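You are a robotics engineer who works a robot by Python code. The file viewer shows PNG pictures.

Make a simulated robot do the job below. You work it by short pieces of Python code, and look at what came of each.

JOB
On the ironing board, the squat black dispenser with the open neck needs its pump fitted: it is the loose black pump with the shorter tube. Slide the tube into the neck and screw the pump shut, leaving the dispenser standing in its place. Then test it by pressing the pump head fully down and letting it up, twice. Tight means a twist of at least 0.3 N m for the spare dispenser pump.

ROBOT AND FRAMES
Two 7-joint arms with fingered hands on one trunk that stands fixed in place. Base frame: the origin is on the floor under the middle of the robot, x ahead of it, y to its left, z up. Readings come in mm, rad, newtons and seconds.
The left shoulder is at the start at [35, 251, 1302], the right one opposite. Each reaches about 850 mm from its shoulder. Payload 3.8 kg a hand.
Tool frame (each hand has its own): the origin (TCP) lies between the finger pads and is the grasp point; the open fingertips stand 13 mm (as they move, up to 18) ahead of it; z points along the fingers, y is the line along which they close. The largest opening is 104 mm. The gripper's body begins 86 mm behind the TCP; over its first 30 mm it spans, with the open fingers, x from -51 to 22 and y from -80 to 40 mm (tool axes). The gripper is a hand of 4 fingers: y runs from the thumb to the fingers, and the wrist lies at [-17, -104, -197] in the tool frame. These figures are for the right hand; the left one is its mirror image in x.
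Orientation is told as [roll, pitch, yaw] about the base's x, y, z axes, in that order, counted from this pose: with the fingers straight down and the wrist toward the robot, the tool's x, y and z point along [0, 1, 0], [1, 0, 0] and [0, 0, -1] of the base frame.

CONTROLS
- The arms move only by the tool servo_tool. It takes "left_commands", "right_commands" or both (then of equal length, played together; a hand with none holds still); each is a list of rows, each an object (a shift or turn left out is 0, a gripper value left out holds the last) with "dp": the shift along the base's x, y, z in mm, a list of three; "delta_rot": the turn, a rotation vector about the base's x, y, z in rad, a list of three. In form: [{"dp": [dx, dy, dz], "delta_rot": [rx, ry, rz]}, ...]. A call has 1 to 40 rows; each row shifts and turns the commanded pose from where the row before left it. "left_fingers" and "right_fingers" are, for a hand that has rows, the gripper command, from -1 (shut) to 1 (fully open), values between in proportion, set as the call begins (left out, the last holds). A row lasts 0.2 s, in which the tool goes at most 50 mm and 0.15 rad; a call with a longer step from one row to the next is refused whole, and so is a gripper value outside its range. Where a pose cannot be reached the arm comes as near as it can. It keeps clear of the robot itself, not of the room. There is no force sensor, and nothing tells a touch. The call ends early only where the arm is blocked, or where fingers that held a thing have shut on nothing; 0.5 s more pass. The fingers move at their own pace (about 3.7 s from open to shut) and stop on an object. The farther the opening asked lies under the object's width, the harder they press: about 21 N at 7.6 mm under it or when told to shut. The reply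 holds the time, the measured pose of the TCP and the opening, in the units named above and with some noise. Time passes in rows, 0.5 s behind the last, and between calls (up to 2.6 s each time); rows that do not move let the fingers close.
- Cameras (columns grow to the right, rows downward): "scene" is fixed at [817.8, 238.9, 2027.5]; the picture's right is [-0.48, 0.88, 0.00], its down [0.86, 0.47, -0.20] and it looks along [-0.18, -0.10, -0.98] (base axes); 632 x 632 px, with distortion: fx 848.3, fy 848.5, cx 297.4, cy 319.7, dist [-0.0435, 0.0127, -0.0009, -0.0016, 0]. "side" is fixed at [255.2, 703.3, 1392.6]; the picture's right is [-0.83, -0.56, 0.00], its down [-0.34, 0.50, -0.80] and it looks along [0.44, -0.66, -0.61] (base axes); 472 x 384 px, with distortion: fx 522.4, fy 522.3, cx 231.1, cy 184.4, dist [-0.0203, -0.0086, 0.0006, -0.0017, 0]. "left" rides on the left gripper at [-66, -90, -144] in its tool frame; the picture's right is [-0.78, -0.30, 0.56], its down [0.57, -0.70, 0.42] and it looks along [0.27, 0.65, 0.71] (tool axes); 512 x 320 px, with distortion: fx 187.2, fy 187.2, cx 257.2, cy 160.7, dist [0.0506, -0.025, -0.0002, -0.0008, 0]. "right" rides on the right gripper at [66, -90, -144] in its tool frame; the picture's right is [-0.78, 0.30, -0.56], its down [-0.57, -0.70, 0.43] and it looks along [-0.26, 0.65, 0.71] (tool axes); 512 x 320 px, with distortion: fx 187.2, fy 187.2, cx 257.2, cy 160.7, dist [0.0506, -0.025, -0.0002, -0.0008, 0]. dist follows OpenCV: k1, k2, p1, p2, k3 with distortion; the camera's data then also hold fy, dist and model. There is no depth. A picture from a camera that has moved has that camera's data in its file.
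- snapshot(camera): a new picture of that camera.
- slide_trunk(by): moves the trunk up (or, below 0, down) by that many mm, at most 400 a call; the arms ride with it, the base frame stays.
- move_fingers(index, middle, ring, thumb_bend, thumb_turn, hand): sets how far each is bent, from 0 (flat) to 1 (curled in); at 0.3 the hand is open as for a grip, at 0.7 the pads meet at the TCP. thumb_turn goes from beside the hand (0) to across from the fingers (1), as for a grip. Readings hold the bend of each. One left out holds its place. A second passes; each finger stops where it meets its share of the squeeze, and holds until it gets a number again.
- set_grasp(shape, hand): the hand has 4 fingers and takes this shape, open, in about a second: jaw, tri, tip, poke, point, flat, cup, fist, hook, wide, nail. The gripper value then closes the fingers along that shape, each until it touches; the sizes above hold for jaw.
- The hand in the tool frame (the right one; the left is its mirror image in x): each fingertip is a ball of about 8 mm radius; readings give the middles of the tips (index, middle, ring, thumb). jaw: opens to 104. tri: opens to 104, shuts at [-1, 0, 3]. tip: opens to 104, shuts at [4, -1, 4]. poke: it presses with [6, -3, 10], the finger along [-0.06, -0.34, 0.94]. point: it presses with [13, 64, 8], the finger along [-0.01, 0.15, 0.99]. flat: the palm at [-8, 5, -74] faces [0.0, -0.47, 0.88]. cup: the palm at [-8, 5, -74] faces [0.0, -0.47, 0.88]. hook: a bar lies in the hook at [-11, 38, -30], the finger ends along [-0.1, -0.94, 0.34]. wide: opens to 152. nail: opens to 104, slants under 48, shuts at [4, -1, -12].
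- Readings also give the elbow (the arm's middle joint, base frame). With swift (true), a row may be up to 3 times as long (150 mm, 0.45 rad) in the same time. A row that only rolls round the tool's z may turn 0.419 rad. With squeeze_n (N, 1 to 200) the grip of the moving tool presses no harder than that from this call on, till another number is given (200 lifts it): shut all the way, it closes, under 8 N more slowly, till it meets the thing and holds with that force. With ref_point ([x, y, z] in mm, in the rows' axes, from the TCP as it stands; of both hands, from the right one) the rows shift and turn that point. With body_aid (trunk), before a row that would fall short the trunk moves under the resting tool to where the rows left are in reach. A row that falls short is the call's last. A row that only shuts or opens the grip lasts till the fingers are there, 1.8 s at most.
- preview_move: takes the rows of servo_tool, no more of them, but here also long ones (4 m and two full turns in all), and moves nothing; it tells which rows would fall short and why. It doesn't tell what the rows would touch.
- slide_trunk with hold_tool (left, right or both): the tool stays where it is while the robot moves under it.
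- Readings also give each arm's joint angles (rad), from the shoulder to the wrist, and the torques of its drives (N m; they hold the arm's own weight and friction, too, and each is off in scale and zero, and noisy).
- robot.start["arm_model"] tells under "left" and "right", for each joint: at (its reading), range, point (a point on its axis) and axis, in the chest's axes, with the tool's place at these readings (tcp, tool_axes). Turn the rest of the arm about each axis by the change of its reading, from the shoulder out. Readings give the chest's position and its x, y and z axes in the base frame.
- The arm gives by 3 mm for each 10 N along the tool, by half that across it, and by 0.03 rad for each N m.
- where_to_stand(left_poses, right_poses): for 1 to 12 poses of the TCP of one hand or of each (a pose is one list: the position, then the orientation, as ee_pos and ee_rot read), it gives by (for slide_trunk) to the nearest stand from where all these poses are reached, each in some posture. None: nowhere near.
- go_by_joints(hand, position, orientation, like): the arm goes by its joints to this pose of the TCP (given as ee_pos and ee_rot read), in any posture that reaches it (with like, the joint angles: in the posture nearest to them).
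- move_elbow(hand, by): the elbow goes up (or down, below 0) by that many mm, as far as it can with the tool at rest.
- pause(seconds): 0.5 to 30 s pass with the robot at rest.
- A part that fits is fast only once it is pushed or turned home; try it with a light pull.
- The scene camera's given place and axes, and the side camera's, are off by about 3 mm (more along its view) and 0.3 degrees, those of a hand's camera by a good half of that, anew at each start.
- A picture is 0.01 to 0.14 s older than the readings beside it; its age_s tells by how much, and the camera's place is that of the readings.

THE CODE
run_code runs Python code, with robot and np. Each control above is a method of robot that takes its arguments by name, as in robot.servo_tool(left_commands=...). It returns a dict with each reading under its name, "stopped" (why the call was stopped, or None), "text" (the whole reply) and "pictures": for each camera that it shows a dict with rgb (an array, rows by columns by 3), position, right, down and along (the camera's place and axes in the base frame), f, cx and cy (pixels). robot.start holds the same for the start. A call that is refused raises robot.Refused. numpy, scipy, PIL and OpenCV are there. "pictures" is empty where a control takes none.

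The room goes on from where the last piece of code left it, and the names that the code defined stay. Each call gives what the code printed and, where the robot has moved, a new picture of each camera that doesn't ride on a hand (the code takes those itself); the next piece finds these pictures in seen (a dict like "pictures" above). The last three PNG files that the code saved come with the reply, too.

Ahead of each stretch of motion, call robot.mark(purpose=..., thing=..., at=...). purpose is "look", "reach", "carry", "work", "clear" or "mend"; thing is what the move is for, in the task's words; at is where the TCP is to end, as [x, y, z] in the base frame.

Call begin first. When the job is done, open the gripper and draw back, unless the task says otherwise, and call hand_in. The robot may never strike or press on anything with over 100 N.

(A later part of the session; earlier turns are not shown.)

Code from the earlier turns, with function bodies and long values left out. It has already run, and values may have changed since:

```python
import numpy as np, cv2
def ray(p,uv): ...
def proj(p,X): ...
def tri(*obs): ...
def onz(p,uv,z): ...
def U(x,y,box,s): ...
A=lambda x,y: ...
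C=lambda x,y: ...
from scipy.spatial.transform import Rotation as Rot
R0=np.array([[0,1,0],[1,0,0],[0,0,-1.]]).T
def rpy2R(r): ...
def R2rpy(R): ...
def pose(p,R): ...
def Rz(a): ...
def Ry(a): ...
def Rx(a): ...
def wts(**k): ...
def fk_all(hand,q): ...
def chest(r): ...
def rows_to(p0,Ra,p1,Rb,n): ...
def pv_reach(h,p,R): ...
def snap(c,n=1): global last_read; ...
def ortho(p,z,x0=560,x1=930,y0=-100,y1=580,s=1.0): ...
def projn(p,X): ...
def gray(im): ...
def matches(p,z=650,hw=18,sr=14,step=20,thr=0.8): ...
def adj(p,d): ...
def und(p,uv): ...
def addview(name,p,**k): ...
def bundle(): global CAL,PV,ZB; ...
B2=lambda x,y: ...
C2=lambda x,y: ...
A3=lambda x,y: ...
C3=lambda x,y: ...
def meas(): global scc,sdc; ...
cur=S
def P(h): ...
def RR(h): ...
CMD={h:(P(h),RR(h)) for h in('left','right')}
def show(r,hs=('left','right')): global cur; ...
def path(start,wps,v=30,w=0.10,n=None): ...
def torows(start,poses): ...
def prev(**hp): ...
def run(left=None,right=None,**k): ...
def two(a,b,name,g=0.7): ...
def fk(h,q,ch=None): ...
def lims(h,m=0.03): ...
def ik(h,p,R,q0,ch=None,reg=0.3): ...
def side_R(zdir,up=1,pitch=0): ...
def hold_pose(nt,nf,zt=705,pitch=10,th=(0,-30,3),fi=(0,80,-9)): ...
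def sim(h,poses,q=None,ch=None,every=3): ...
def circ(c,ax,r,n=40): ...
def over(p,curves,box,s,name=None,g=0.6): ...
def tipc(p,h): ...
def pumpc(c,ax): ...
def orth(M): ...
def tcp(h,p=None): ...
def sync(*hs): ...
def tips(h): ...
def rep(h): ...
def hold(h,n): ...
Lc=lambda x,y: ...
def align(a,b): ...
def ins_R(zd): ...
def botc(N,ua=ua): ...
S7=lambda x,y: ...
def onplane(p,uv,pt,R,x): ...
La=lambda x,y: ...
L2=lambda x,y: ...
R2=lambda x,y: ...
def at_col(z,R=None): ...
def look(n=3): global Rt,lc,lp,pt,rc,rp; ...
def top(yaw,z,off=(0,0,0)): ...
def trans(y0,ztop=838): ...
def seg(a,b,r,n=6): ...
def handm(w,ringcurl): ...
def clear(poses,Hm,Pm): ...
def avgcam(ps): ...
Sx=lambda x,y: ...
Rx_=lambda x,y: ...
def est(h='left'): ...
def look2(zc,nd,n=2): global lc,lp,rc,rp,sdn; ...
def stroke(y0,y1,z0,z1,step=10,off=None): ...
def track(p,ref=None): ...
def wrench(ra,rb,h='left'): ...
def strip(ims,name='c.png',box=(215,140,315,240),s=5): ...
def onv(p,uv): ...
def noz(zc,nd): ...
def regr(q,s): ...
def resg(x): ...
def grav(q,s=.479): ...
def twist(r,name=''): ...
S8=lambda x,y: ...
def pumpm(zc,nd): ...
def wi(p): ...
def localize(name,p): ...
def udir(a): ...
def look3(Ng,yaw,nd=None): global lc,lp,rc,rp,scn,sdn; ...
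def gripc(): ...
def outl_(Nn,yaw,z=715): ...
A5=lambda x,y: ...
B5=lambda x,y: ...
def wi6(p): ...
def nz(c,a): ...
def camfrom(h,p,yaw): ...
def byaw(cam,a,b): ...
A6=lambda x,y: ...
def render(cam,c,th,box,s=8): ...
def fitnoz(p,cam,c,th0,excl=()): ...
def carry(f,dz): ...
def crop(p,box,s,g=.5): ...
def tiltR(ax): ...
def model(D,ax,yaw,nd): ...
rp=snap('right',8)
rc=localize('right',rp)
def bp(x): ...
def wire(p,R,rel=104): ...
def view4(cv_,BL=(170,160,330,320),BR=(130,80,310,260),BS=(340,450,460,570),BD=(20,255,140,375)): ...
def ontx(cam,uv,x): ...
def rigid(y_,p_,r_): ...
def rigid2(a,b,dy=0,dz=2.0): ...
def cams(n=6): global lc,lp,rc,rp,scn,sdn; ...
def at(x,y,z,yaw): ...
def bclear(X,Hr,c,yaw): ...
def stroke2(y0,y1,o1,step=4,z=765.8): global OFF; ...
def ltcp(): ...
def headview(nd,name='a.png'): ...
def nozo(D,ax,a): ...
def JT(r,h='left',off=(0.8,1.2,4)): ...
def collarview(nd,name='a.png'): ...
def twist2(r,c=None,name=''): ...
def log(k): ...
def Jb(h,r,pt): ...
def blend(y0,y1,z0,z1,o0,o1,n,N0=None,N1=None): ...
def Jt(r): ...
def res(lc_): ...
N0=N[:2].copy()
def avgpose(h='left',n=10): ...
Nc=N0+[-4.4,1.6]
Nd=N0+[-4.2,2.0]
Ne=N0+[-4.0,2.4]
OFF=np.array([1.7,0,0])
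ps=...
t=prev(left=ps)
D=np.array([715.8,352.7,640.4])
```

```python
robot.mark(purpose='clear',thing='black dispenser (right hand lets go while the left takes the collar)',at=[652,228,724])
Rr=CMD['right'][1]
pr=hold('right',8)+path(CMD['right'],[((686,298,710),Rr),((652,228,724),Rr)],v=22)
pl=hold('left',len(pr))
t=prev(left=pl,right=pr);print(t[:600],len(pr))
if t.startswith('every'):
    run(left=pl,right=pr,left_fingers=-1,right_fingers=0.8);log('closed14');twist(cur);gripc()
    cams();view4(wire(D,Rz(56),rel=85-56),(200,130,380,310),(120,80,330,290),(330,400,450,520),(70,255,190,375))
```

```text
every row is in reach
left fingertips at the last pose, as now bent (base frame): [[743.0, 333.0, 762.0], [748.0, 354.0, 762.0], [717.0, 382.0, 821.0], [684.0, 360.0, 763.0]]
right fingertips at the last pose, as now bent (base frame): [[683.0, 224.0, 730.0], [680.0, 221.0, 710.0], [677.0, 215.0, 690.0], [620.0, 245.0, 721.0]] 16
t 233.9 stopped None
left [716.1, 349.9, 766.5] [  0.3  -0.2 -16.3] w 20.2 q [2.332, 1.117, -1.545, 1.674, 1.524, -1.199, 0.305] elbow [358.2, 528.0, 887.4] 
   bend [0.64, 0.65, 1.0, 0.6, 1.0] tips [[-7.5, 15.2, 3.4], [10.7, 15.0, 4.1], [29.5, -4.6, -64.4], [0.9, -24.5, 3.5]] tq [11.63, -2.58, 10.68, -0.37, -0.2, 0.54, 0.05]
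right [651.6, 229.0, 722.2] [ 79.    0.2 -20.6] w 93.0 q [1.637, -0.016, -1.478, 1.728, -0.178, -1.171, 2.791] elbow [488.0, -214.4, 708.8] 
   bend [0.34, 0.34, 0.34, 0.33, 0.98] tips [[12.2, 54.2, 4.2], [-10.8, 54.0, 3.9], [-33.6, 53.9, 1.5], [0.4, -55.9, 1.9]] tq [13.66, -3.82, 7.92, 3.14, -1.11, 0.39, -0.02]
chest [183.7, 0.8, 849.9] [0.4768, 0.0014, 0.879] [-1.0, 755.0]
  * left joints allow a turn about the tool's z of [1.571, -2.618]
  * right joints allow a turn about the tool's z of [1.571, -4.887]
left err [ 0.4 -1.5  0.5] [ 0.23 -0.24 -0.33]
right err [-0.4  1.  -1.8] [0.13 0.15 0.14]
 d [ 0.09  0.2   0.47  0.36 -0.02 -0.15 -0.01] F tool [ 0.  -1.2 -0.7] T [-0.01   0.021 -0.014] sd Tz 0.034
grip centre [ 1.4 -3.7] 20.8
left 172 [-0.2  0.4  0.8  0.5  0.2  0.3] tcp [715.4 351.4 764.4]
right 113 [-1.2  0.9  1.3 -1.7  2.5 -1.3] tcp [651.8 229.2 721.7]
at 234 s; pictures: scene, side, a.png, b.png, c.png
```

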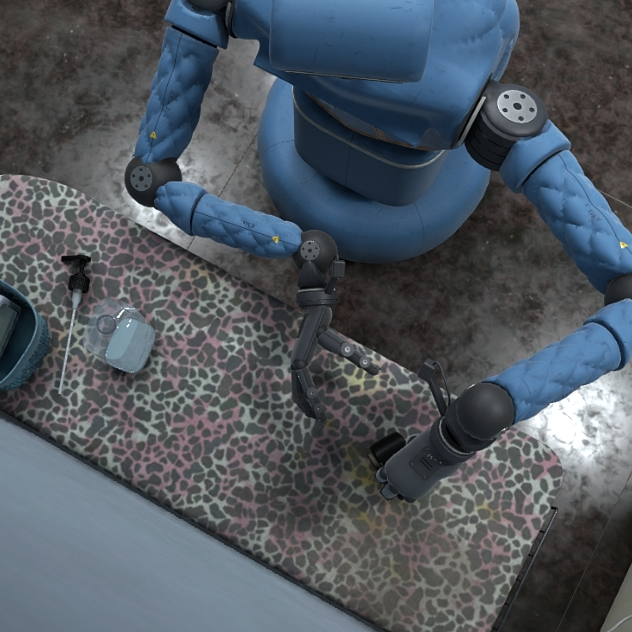

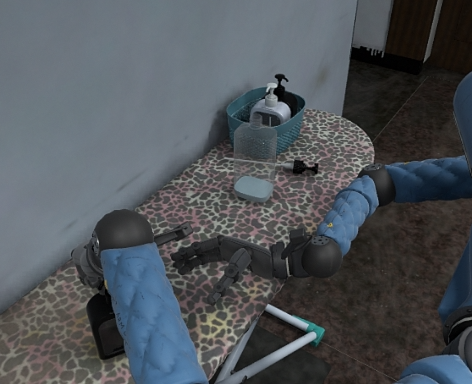

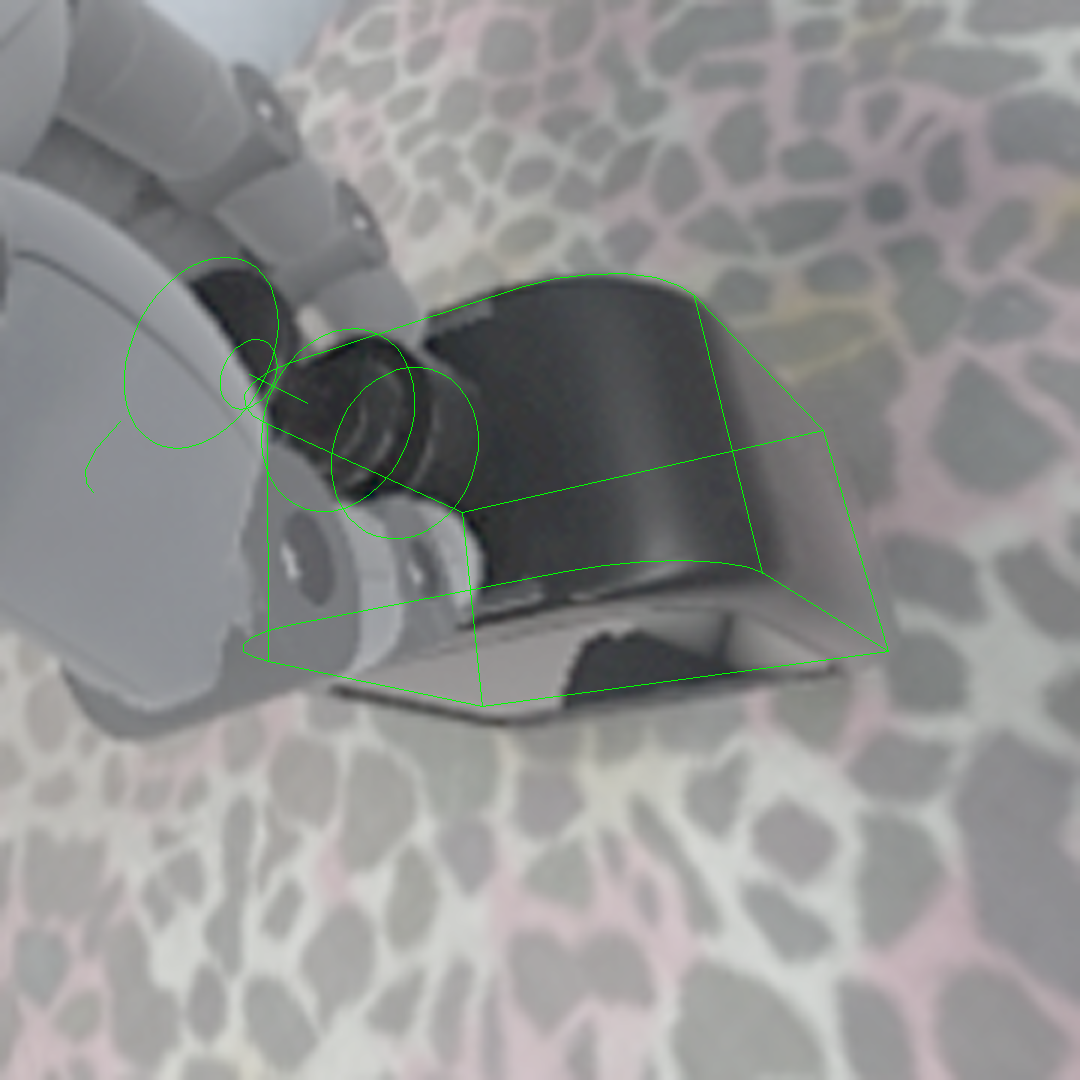

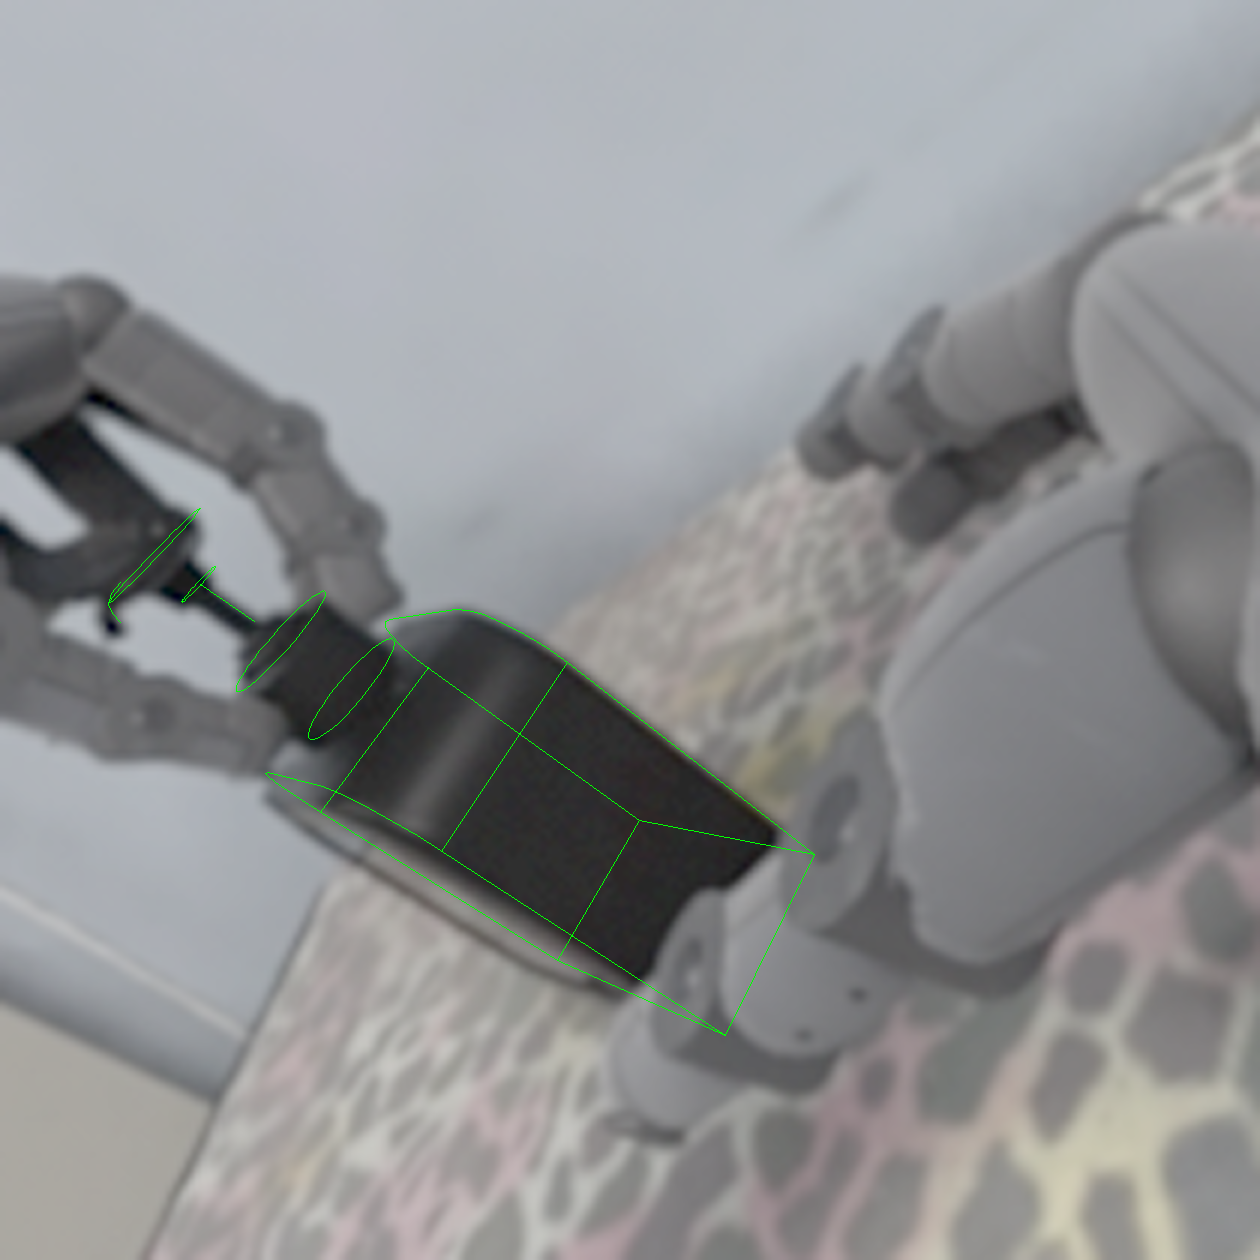

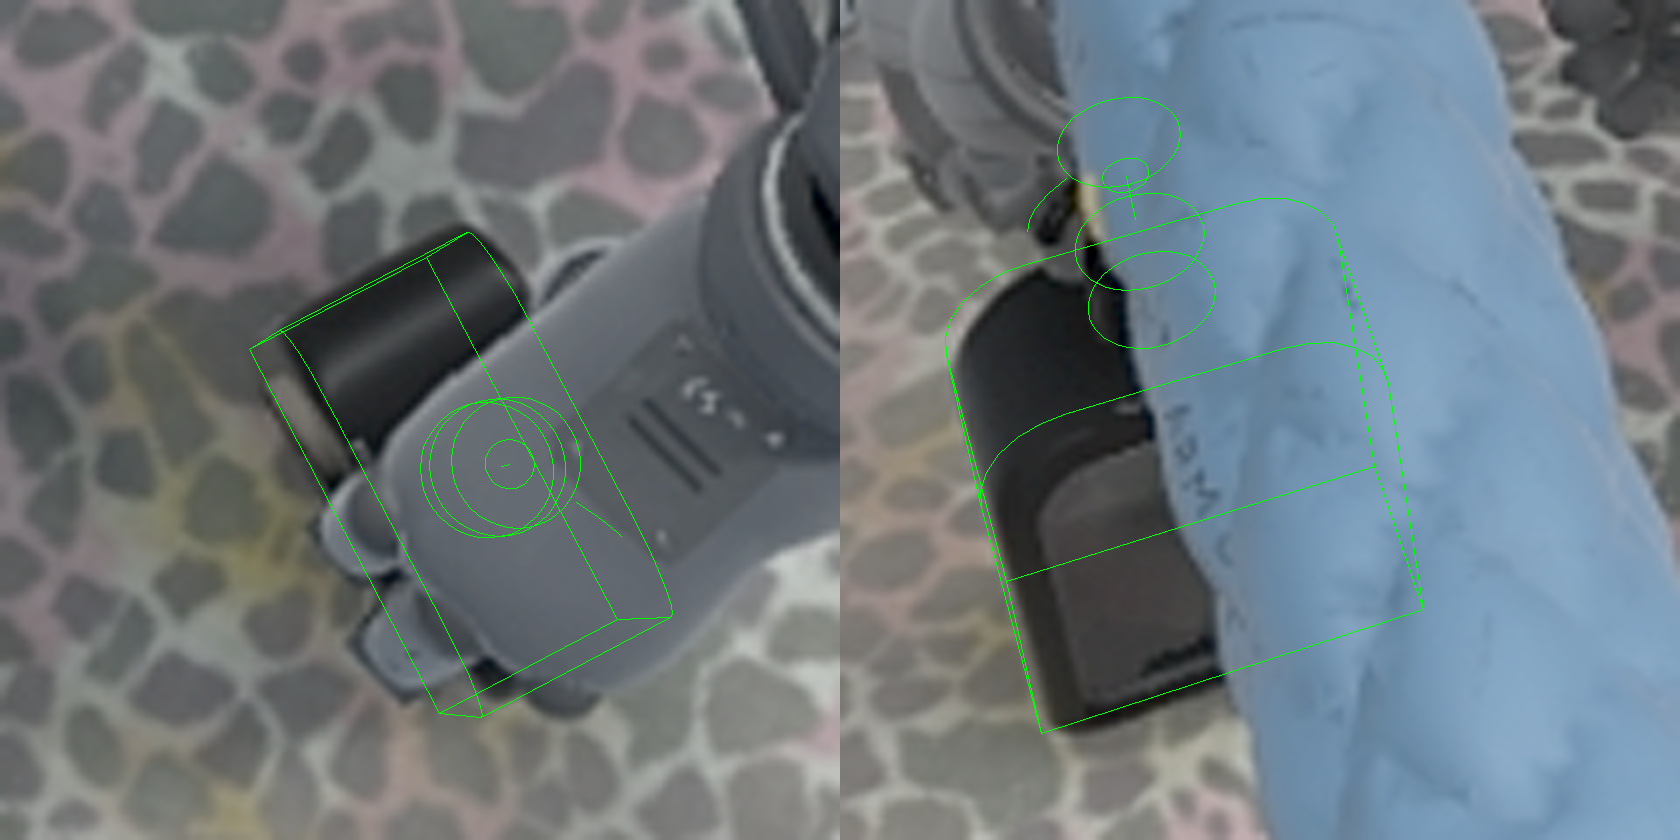

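```python
OFF=np.array([1.4,-3.3,0])
c0=(CMD['left'][0]+CMD['left'][1]@OFF)[:2];c1=np.array([718.5,351.8]);print(c0)
n=14
sp=np.minimum(1,np.minimum(np.arange(n)+1,n-np.arange(n))/3.);u=np.cumsum(sp)/sp.sum()
ps=[at(*c0,768,-16),at(*c0,771,-16)]+[at(*(c0+(c1-c0)*f),772,-16-85*f) for f in u]+[at(*c1,z,-101) for z in (769.5,767.5,766)]
robot.mark(purpose='carry',thing='black dispenser',at=ps[-1][0].round().tolist())
t=prev(left=ps);print(t[:300])
if t.startswith('every'):
    run(left=ps);log('set14');twist(cur);gripc()
    D=np.array([718,351.5,640.4])
    cams();view4(wire(D,Rz(-29),rel=85-56),(200,130,380,310),(110,130,270,290),(330,400,450,520),(70,255,190,375))
```

```text
[712.9451452  353.62122477]
every row is in reach
left fingertips at the last pose, as now bent (base frame): [[705.0, 335.0, 762.0], [724.0, 332.0, 762.0], [746.0, 348.0, 830.0], [721.0, 372.0, 763.0]]
t 238.5 stopped None
left [715.1, 348.9, 766.4] [   0.2   -0.2 -101. ] w 19.8 q [2.215, 0.691, -1.365, 0.756, 2.103, -1.878, -1.504] elbow [457.0, 435.1, 886.7] 
   bend [0.65, 0.65, 1.0, 0.6, 1.0] tips [[-8.7, 15.2, 3.4], [10.6, 14.5, 4.4], [29.9, -3.4, -63.5], [-0.3, -23.8, 3.4]] tq [15.37, -1.18, 7.44, 0.67, 1.07, 0.14, 0.09]
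chest [182.5, 1.5, 848.0] [0.4785, 0.0013, 0.8781] [-1.0, 755.0]
  * left joints allow a turn about the tool's z of [0.175, -4.189]
left err [-1.4  0.1  0.4] [-0.26 -0.13  0.05]
 d [0.17 0.21 0.19 0.17 0.19 0.19 0.03] F tool [ 0.6  0.4 -0.5] T [-0.047  0.009 -0.062] sd Tz 0.032
grip centre [ 0.3 -3.3] 20.5
left 131 [ 0.7 -0.3  0.1 -0.2 -2.3  0.6] tcp [716.5 348.6 764.5]
right 104 [-1.2  0.9  1.2 -1.7  2.6 -1.2] tcp [651.9 229.5 721.6]
at 239 s; pictures: scene, side, a.png, b.png, c.png
```

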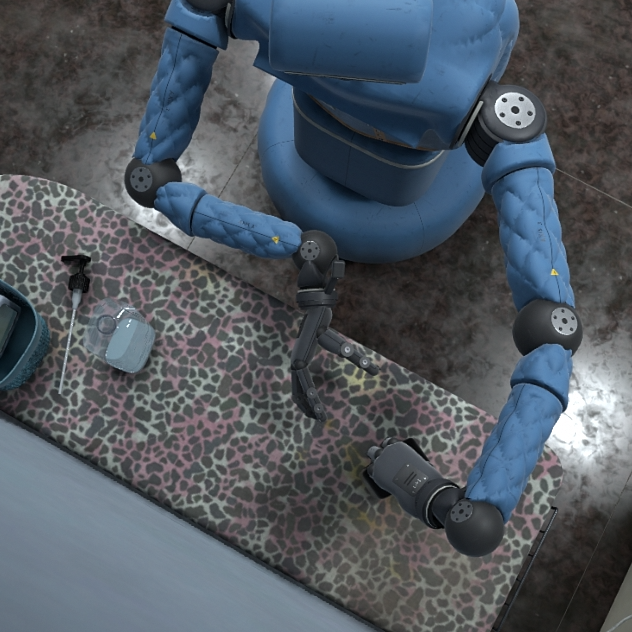

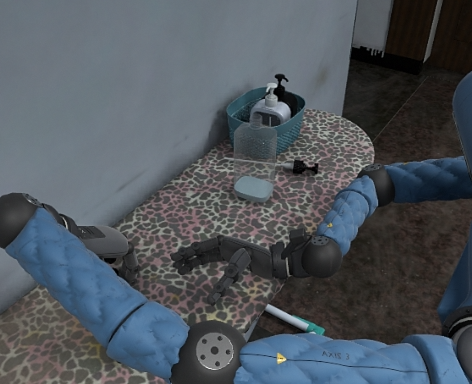

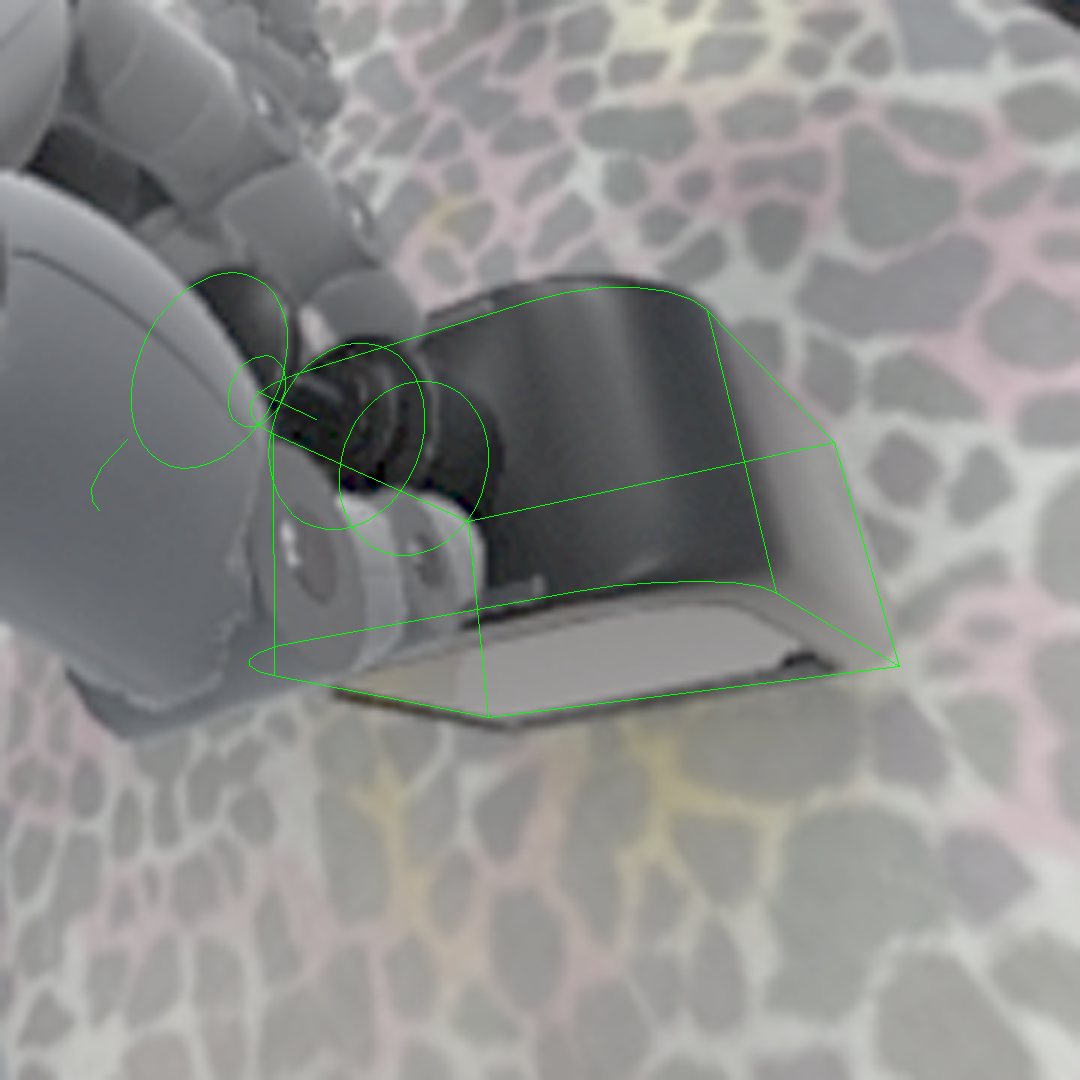

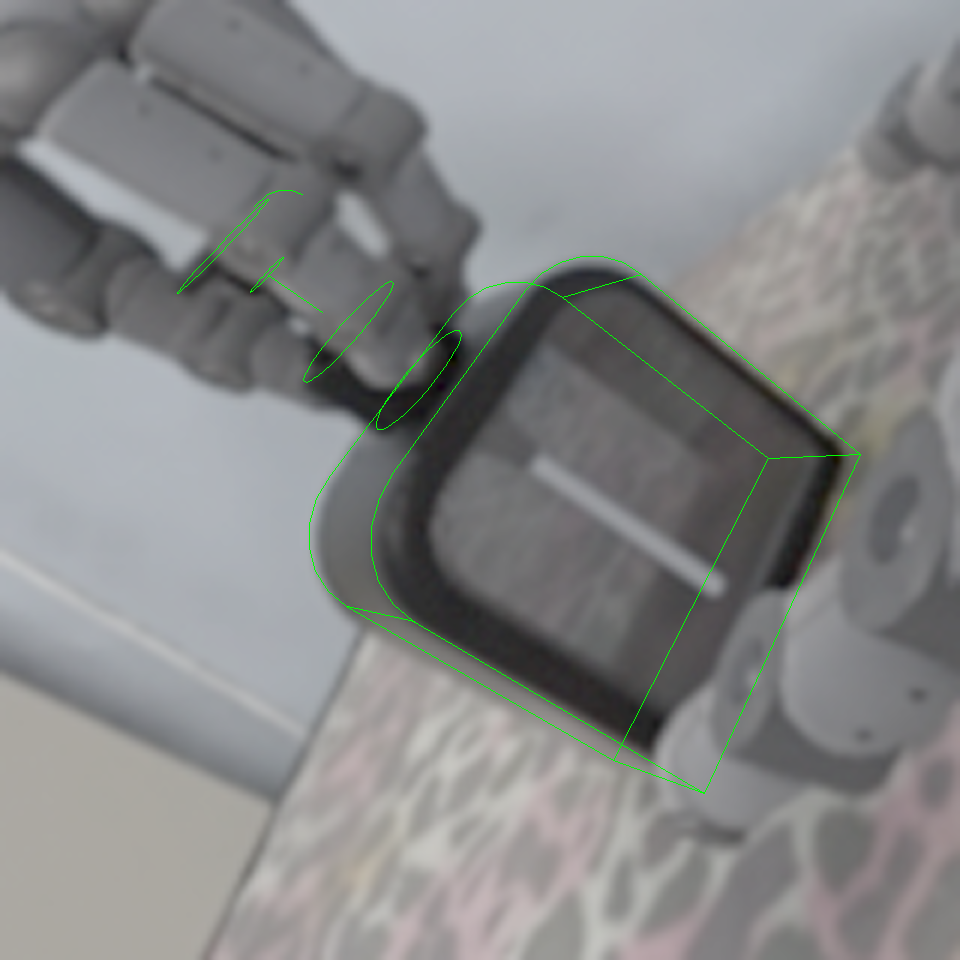

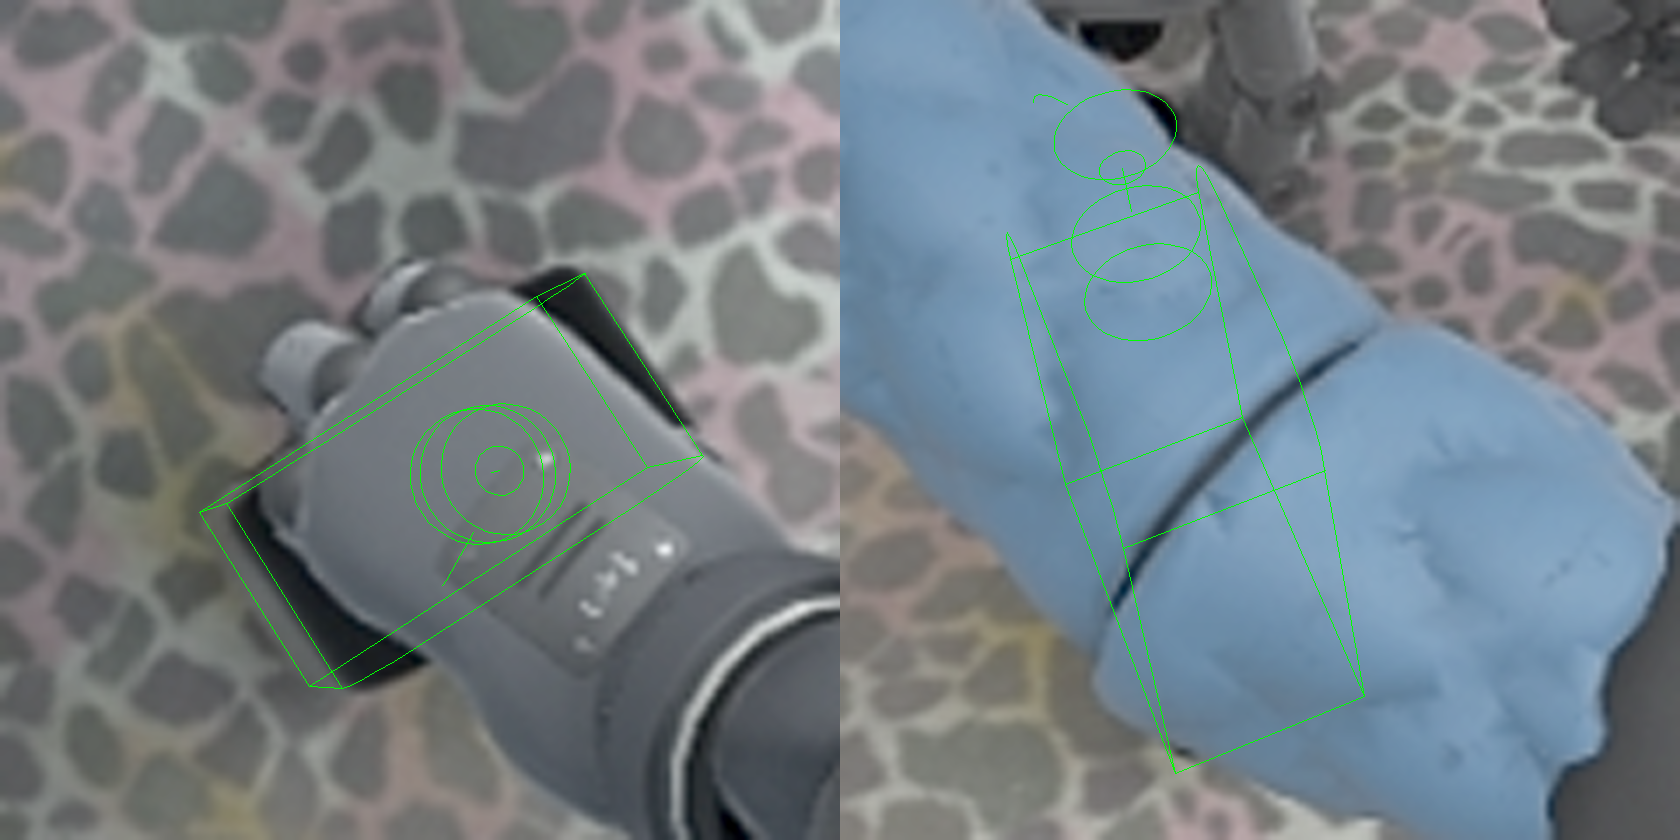

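```python
N=np.array([718.3,351.0,760.5]);PK=np.array([-6,-3,0.])
pa=(CMD['left'][0]+[0,0,28],CMD['left'][1]);pb=top(-29,834,PK)
up=path(CMD['left'],[pa,top(-65,822,(-2,-3,0)),pb],v=14,w=0.2)
ps=hold('left',6)+up
robot.mark(purpose='reach',thing='pump head',at=pb[0].round().tolist())
t=prev(left=ps);print(t[:100],len(ps))
if t.startswith('every'):
    run(left=ps,left_fingers=0.15);log('up15');twist(cur)
    if cur['stopped'] is None:
        r=robot.set_grasp(shape='poke',hand='left');show(r,['left']);log('poke');twist(cur)
    cams();p_,R_=ltcp()
    view4(wire(D,Rz(-29),rel=29)+[[p_+R_@[-6,-3,10]]]+[[p_+R_@np.array(t)] for t in cur['left_fingertips']],(200,130,380,310),(90,110,250,270),(330,400,450,520),(70,255,190,375))
```

```text
every row is in reach
left fingertips at the last pose, as now bent (base frame): [[733.0, 341.0, 83 17
Traceback (most recent call last):
  File "code136", line 8, in <module>
    run(left=ps,left_fingers=0.15);log('up15');twist(cur)
    ~~~^^^^^^^^^^^^^^^^^^^^^^^^^^^
  File "code9", line 35, in run
    r=robot.servo_tool(**{h+'_commands':torows(CMD[h],ps) for h,ps in hp.items()},**k)
Refused: row 10 steps farther than a row can; nothing moved
at 239 s; pictures: scene, side
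```

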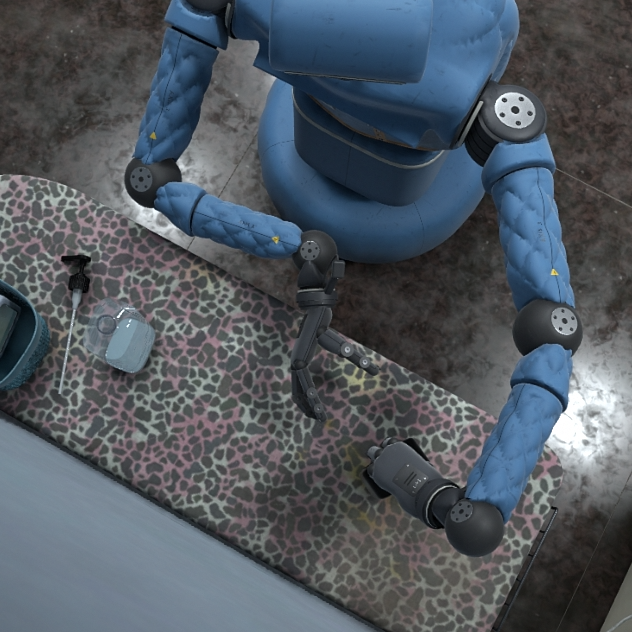

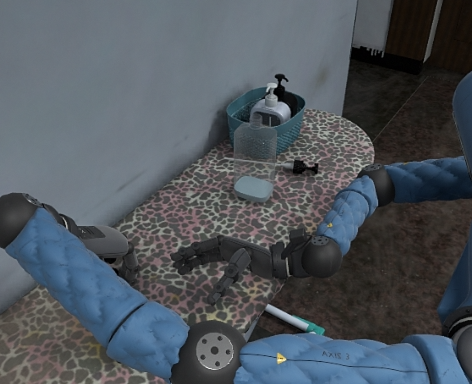

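```python
up=path(CMD['left'],[pa,top(-65,822,(-2,-3,0)),pb],v=14,w=0.14)
ps=hold('left',6)+up
t=prev(left=ps);print(t[:30],len(ps))
if t.startswith('every'):
    run(left=ps,left_fingers=0.15);log('up15');twist(cur)
    if cur['stopped'] is None:
        r=robot.set_grasp(shape='poke',hand='left');show(r,['left']);log('poke');twist(cur)
    cams();p_,R_=ltcp()
    view4(wire(D,Rz(-29),rel=29)+[[p_+R_@[-6,-3,10]]]+[[p_+R_@np.array(t)] for t in cur['left_fingertips']],(200,130,380,310),(90,110,250,270),(330,400,450,520),(70,255,190,375))
```

```text
every row is in reach
left fin 19
t 244.0 stopped None
left [723.2, 354.8, 835.6] [  0.1  -0.3 -29. ] w 60.4 q [2.44, 1.021, -1.513, 1.433, 1.754, -1.319, -0.056] elbow [373.8, 509.7, 918.7] 
   bend [0.47, 0.47, 0.95, 0.46, 0.99] tips [[-10.0, 36.6, 3.9], [10.4, 37.2, 3.7], [30.5, -7.4, -54.1], [0.5, -38.8, 3.5]] tq [12.15, -3.11, 10.12, -0.29, 0.13, 0.66, -0.01]
chest [183.3, 0.7, 849.6] [0.4769, 0.0014, 0.879] [-1.0, 755.0]
  * left joints allow a turn about the tool's z of [1.047, -2.618]
left err [-0.6  0.   1.6] [-0.07 -0.36 -0.05]
 d [-0.03  0.55  0.5   0.45 -0.02 -0.04 -0.07] F tool [ 0.  -0.7 -0.4] T [-0.035  0.012  0.07 ] sd Tz 0.034
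t 245.6 stopped None
left [722.2, 354.4, 834.1] [  0.2  -0.1 -29.2] w 0.1 q [2.44, 1.023, -1.513, 1.436, 1.756, -1.319, -0.058] elbow [373.8, 509.7, 918.7] 
   bend [0.73, 0.9, 0.91, 1.0, 0.85] tips [[-6.1, -4.7, 1.0], [11.1, -3.1, -40.9], [30.3, -7.4, -47.8], [-17.7, 1.9, -33.8]] tq [12.33, -3.59, 9.99, -0.38, 0.08, 0.55, 0.04]
chest [183.2, 0.7, 849.6] [0.4768, 0.0014, 0.879] [-1.0, 755.0]
 d [ 0.17  0.08  0.37  0.36 -0.07 -0.15 -0.02] F tool [-0.1 -0.8 -0.4] T [ 0.023  0.026 -0.   ] sd Tz 0.034
left 265 [-0.1 -1.3  0.9  1.6 -0.9  0.9] tcp [722.2 354.4 832.8]
right 95 [-0.9  0.8  1.  -0.9  1.9  1.1] tcp [651.5 230.1 721.5]
at 246 s; pictures: scene, side, a.png, b.png, c.png
```

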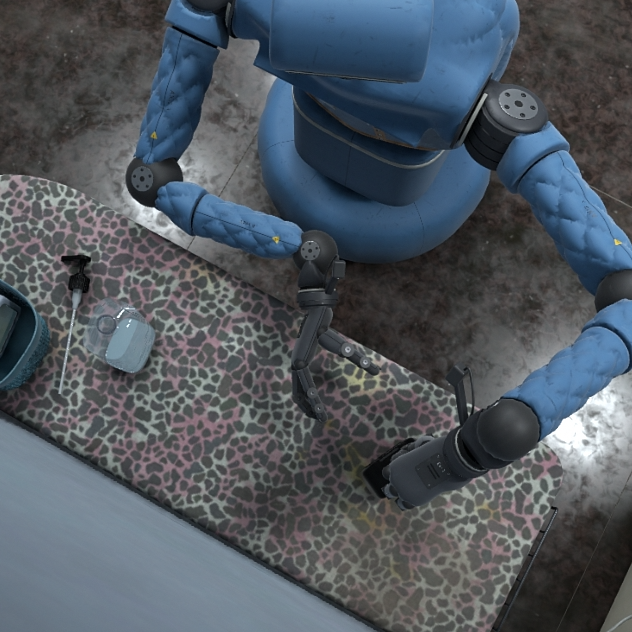

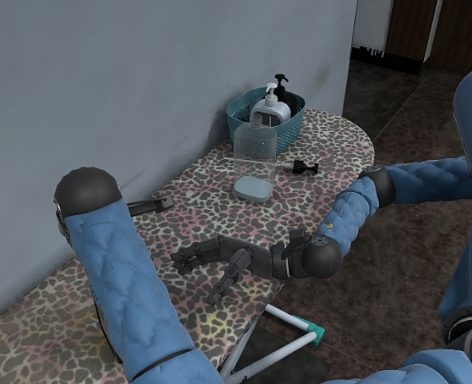

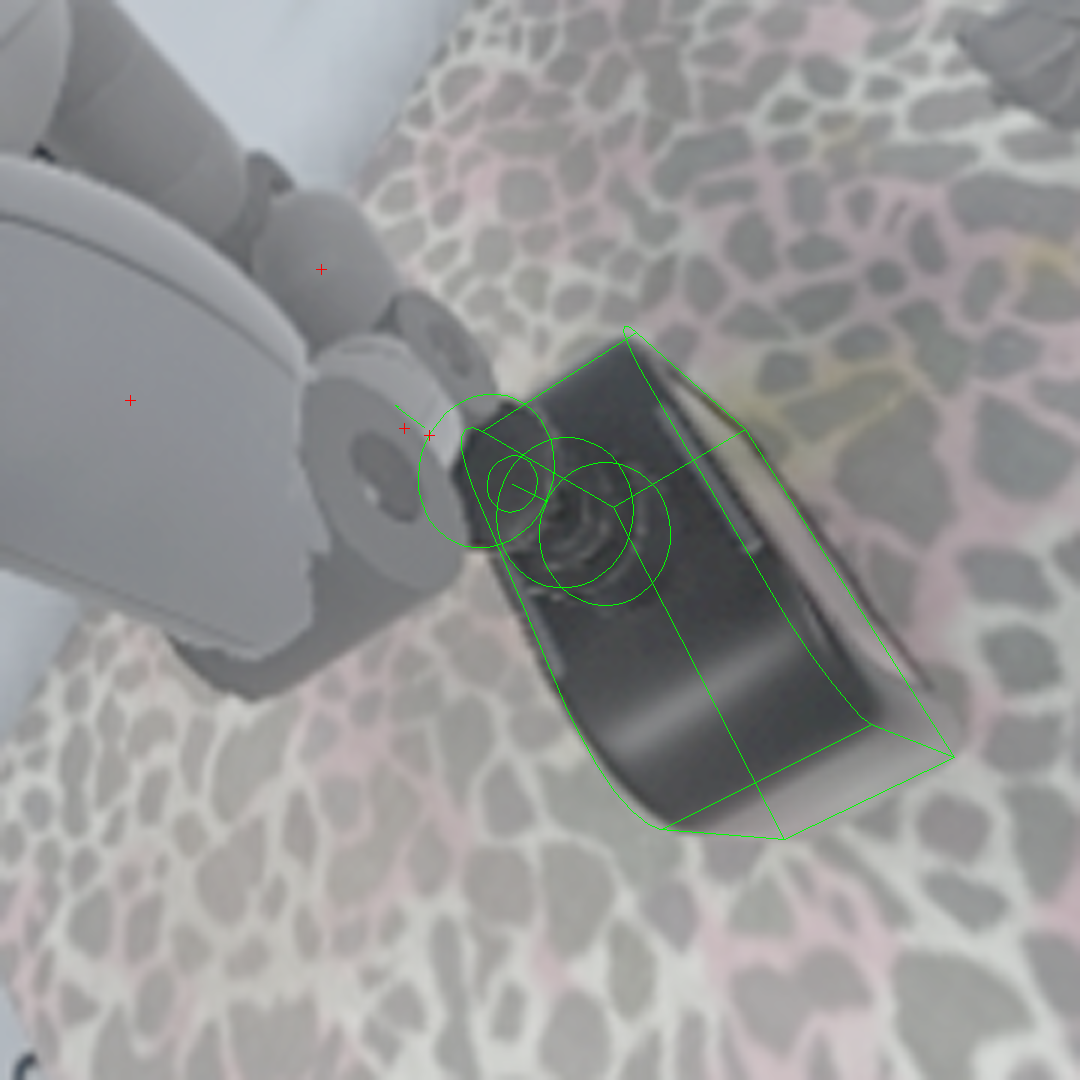

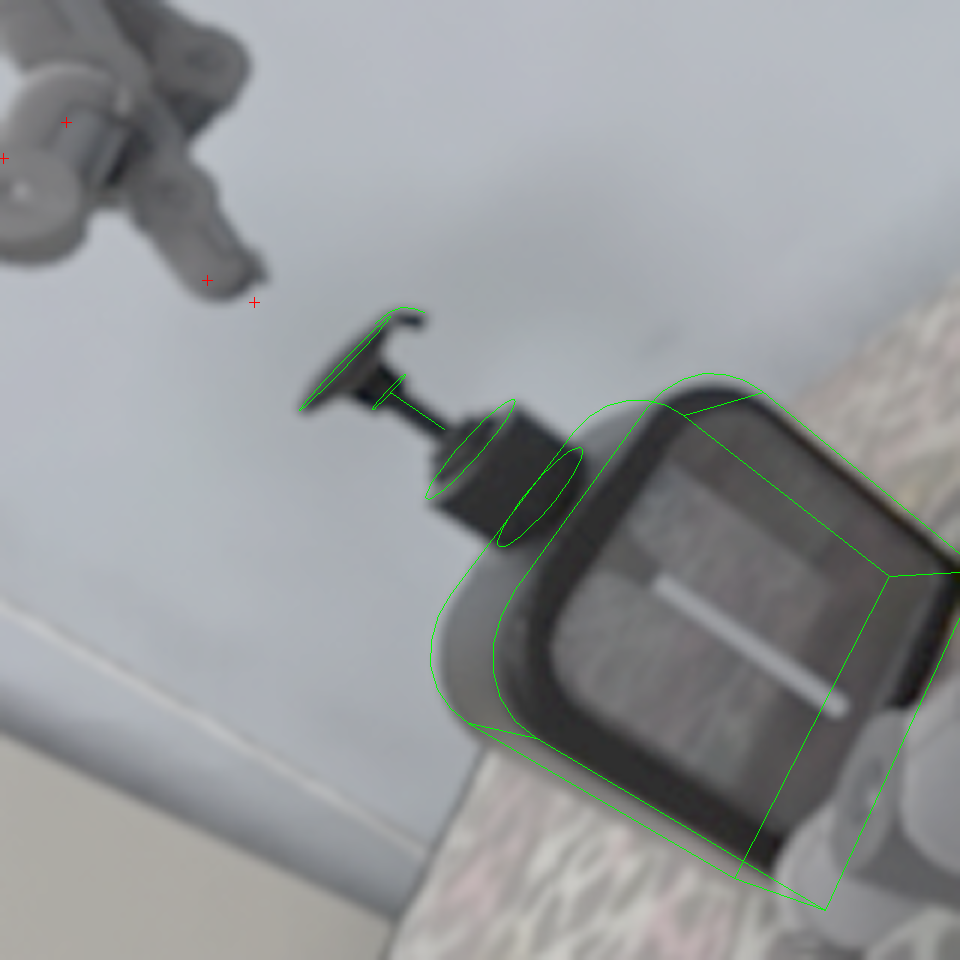

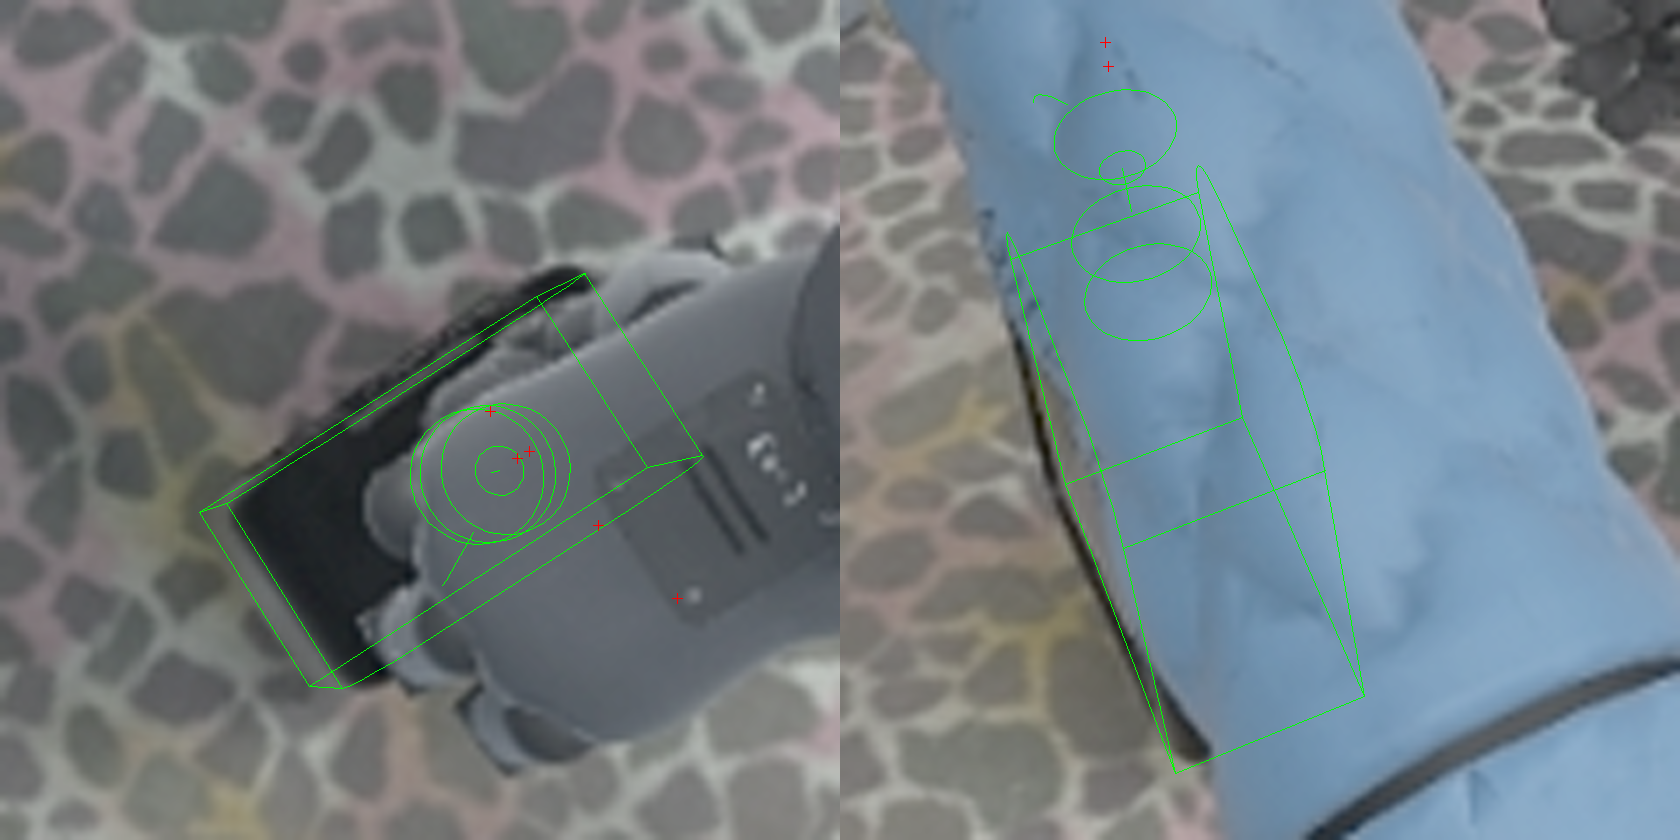

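```python
RP=Rz(-29)@R0@Rot.from_euler('x',-17,degrees=True).as_matrix()
print((RP@[0.06,-0.34,0.94]).round(2))
PK=np.array([-6,-5.5,9.5]);HC=np.array([718.6,352.0])
def pk(z,F=0): return (np.r_[HC+np.array([-.09,.03])*F,z]-RP@PK,RP)
def pressview(name='a.png'):
    global rp,rc
    rp=snap('right',8);rc=localize('right',rp)
    w=wire(D,Rz(-29),rel=29)[6:]+[[np.r_[D[:2]+20*udir(137)[:2],z],np.r_[D[:2]+24*udir(137)[:2],z]] for z in range(770,811,5)]
    over(rc,w,(110,130,200,220),11,name,.45)
assert (RP@[0.06,-0.34,0.94])[2]<-0.99
ps=path(CMD['left'],[pk(812)],v=8,w=0.09)+[pk(z,F) for z,F in[(808,0),(804,0),(799,3),(794,6),(789,9),(784,12),(781,15),(779,18)]]
robot.mark(purpose='work',thing='pump head (first test press)',at=ps[-1][0].round().tolist())
t=prev(left=ps);print(t[:30],len(ps))
if t.startswith('every'):
    run(left=ps);log('p1');twist(cur);print('F base',(RP@np.array([0,0,1.])).round(2))
    p_,R_=tcp('left');print('tip',(p_+R_@PK).round(1),(P('left')+RR('left')@PK).round(1));pressview()
```

```text
[-0.01  0.08 -1.  ]
every row is in reach
left fin 14
t 248.7 stopped None
left [721.8, 357.2, 802.0] [  0.1 -18.2 -28.9] w 0.1 q [2.26, 1.262, -1.456, 1.709, 1.71, -0.897, -0.047] elbow [317.0, 550.0, 870.0] 
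   bend [0.71, 0.93, 0.95, 1.0, 1.0] tips [[-7.2, -1.0, 3.5], [11.5, -4.6, -46.5], [29.9, -6.8, -53.6], [-6.9, -3.3, -39.9]] tq [1.21, -2.5, -0.51, 0.67, -0.57, -1.14, -0.17]
chest [180.1, 0.2, 850.9] [0.4746, 0.0009, 0.8802] [-1.0, 755.0]
  * left joints allow a turn about the tool's z of [1.92, -3.491]
left err [-0.3  0.6 12.3] [-0.47 -1.07  0.1 ]
 d [ -9.05  -0.12 -10.92   1.23  -0.72  -2.07  -0.25] F tool [ 1.2 -0.2 21.5] T [-0.115  0.018 -0.011] sd Tz 0.036
F base [ 0.26 -0.14 -0.96]
tip [716.3 352.4 789.7] [716.9 353.1 791.2]
right 86 [-0.8  0.8  1.1 -0.9  1.9  1.1] tcp [651.1 229.8 721.7]
at 249 s; pictures: scene, side, a.png
```

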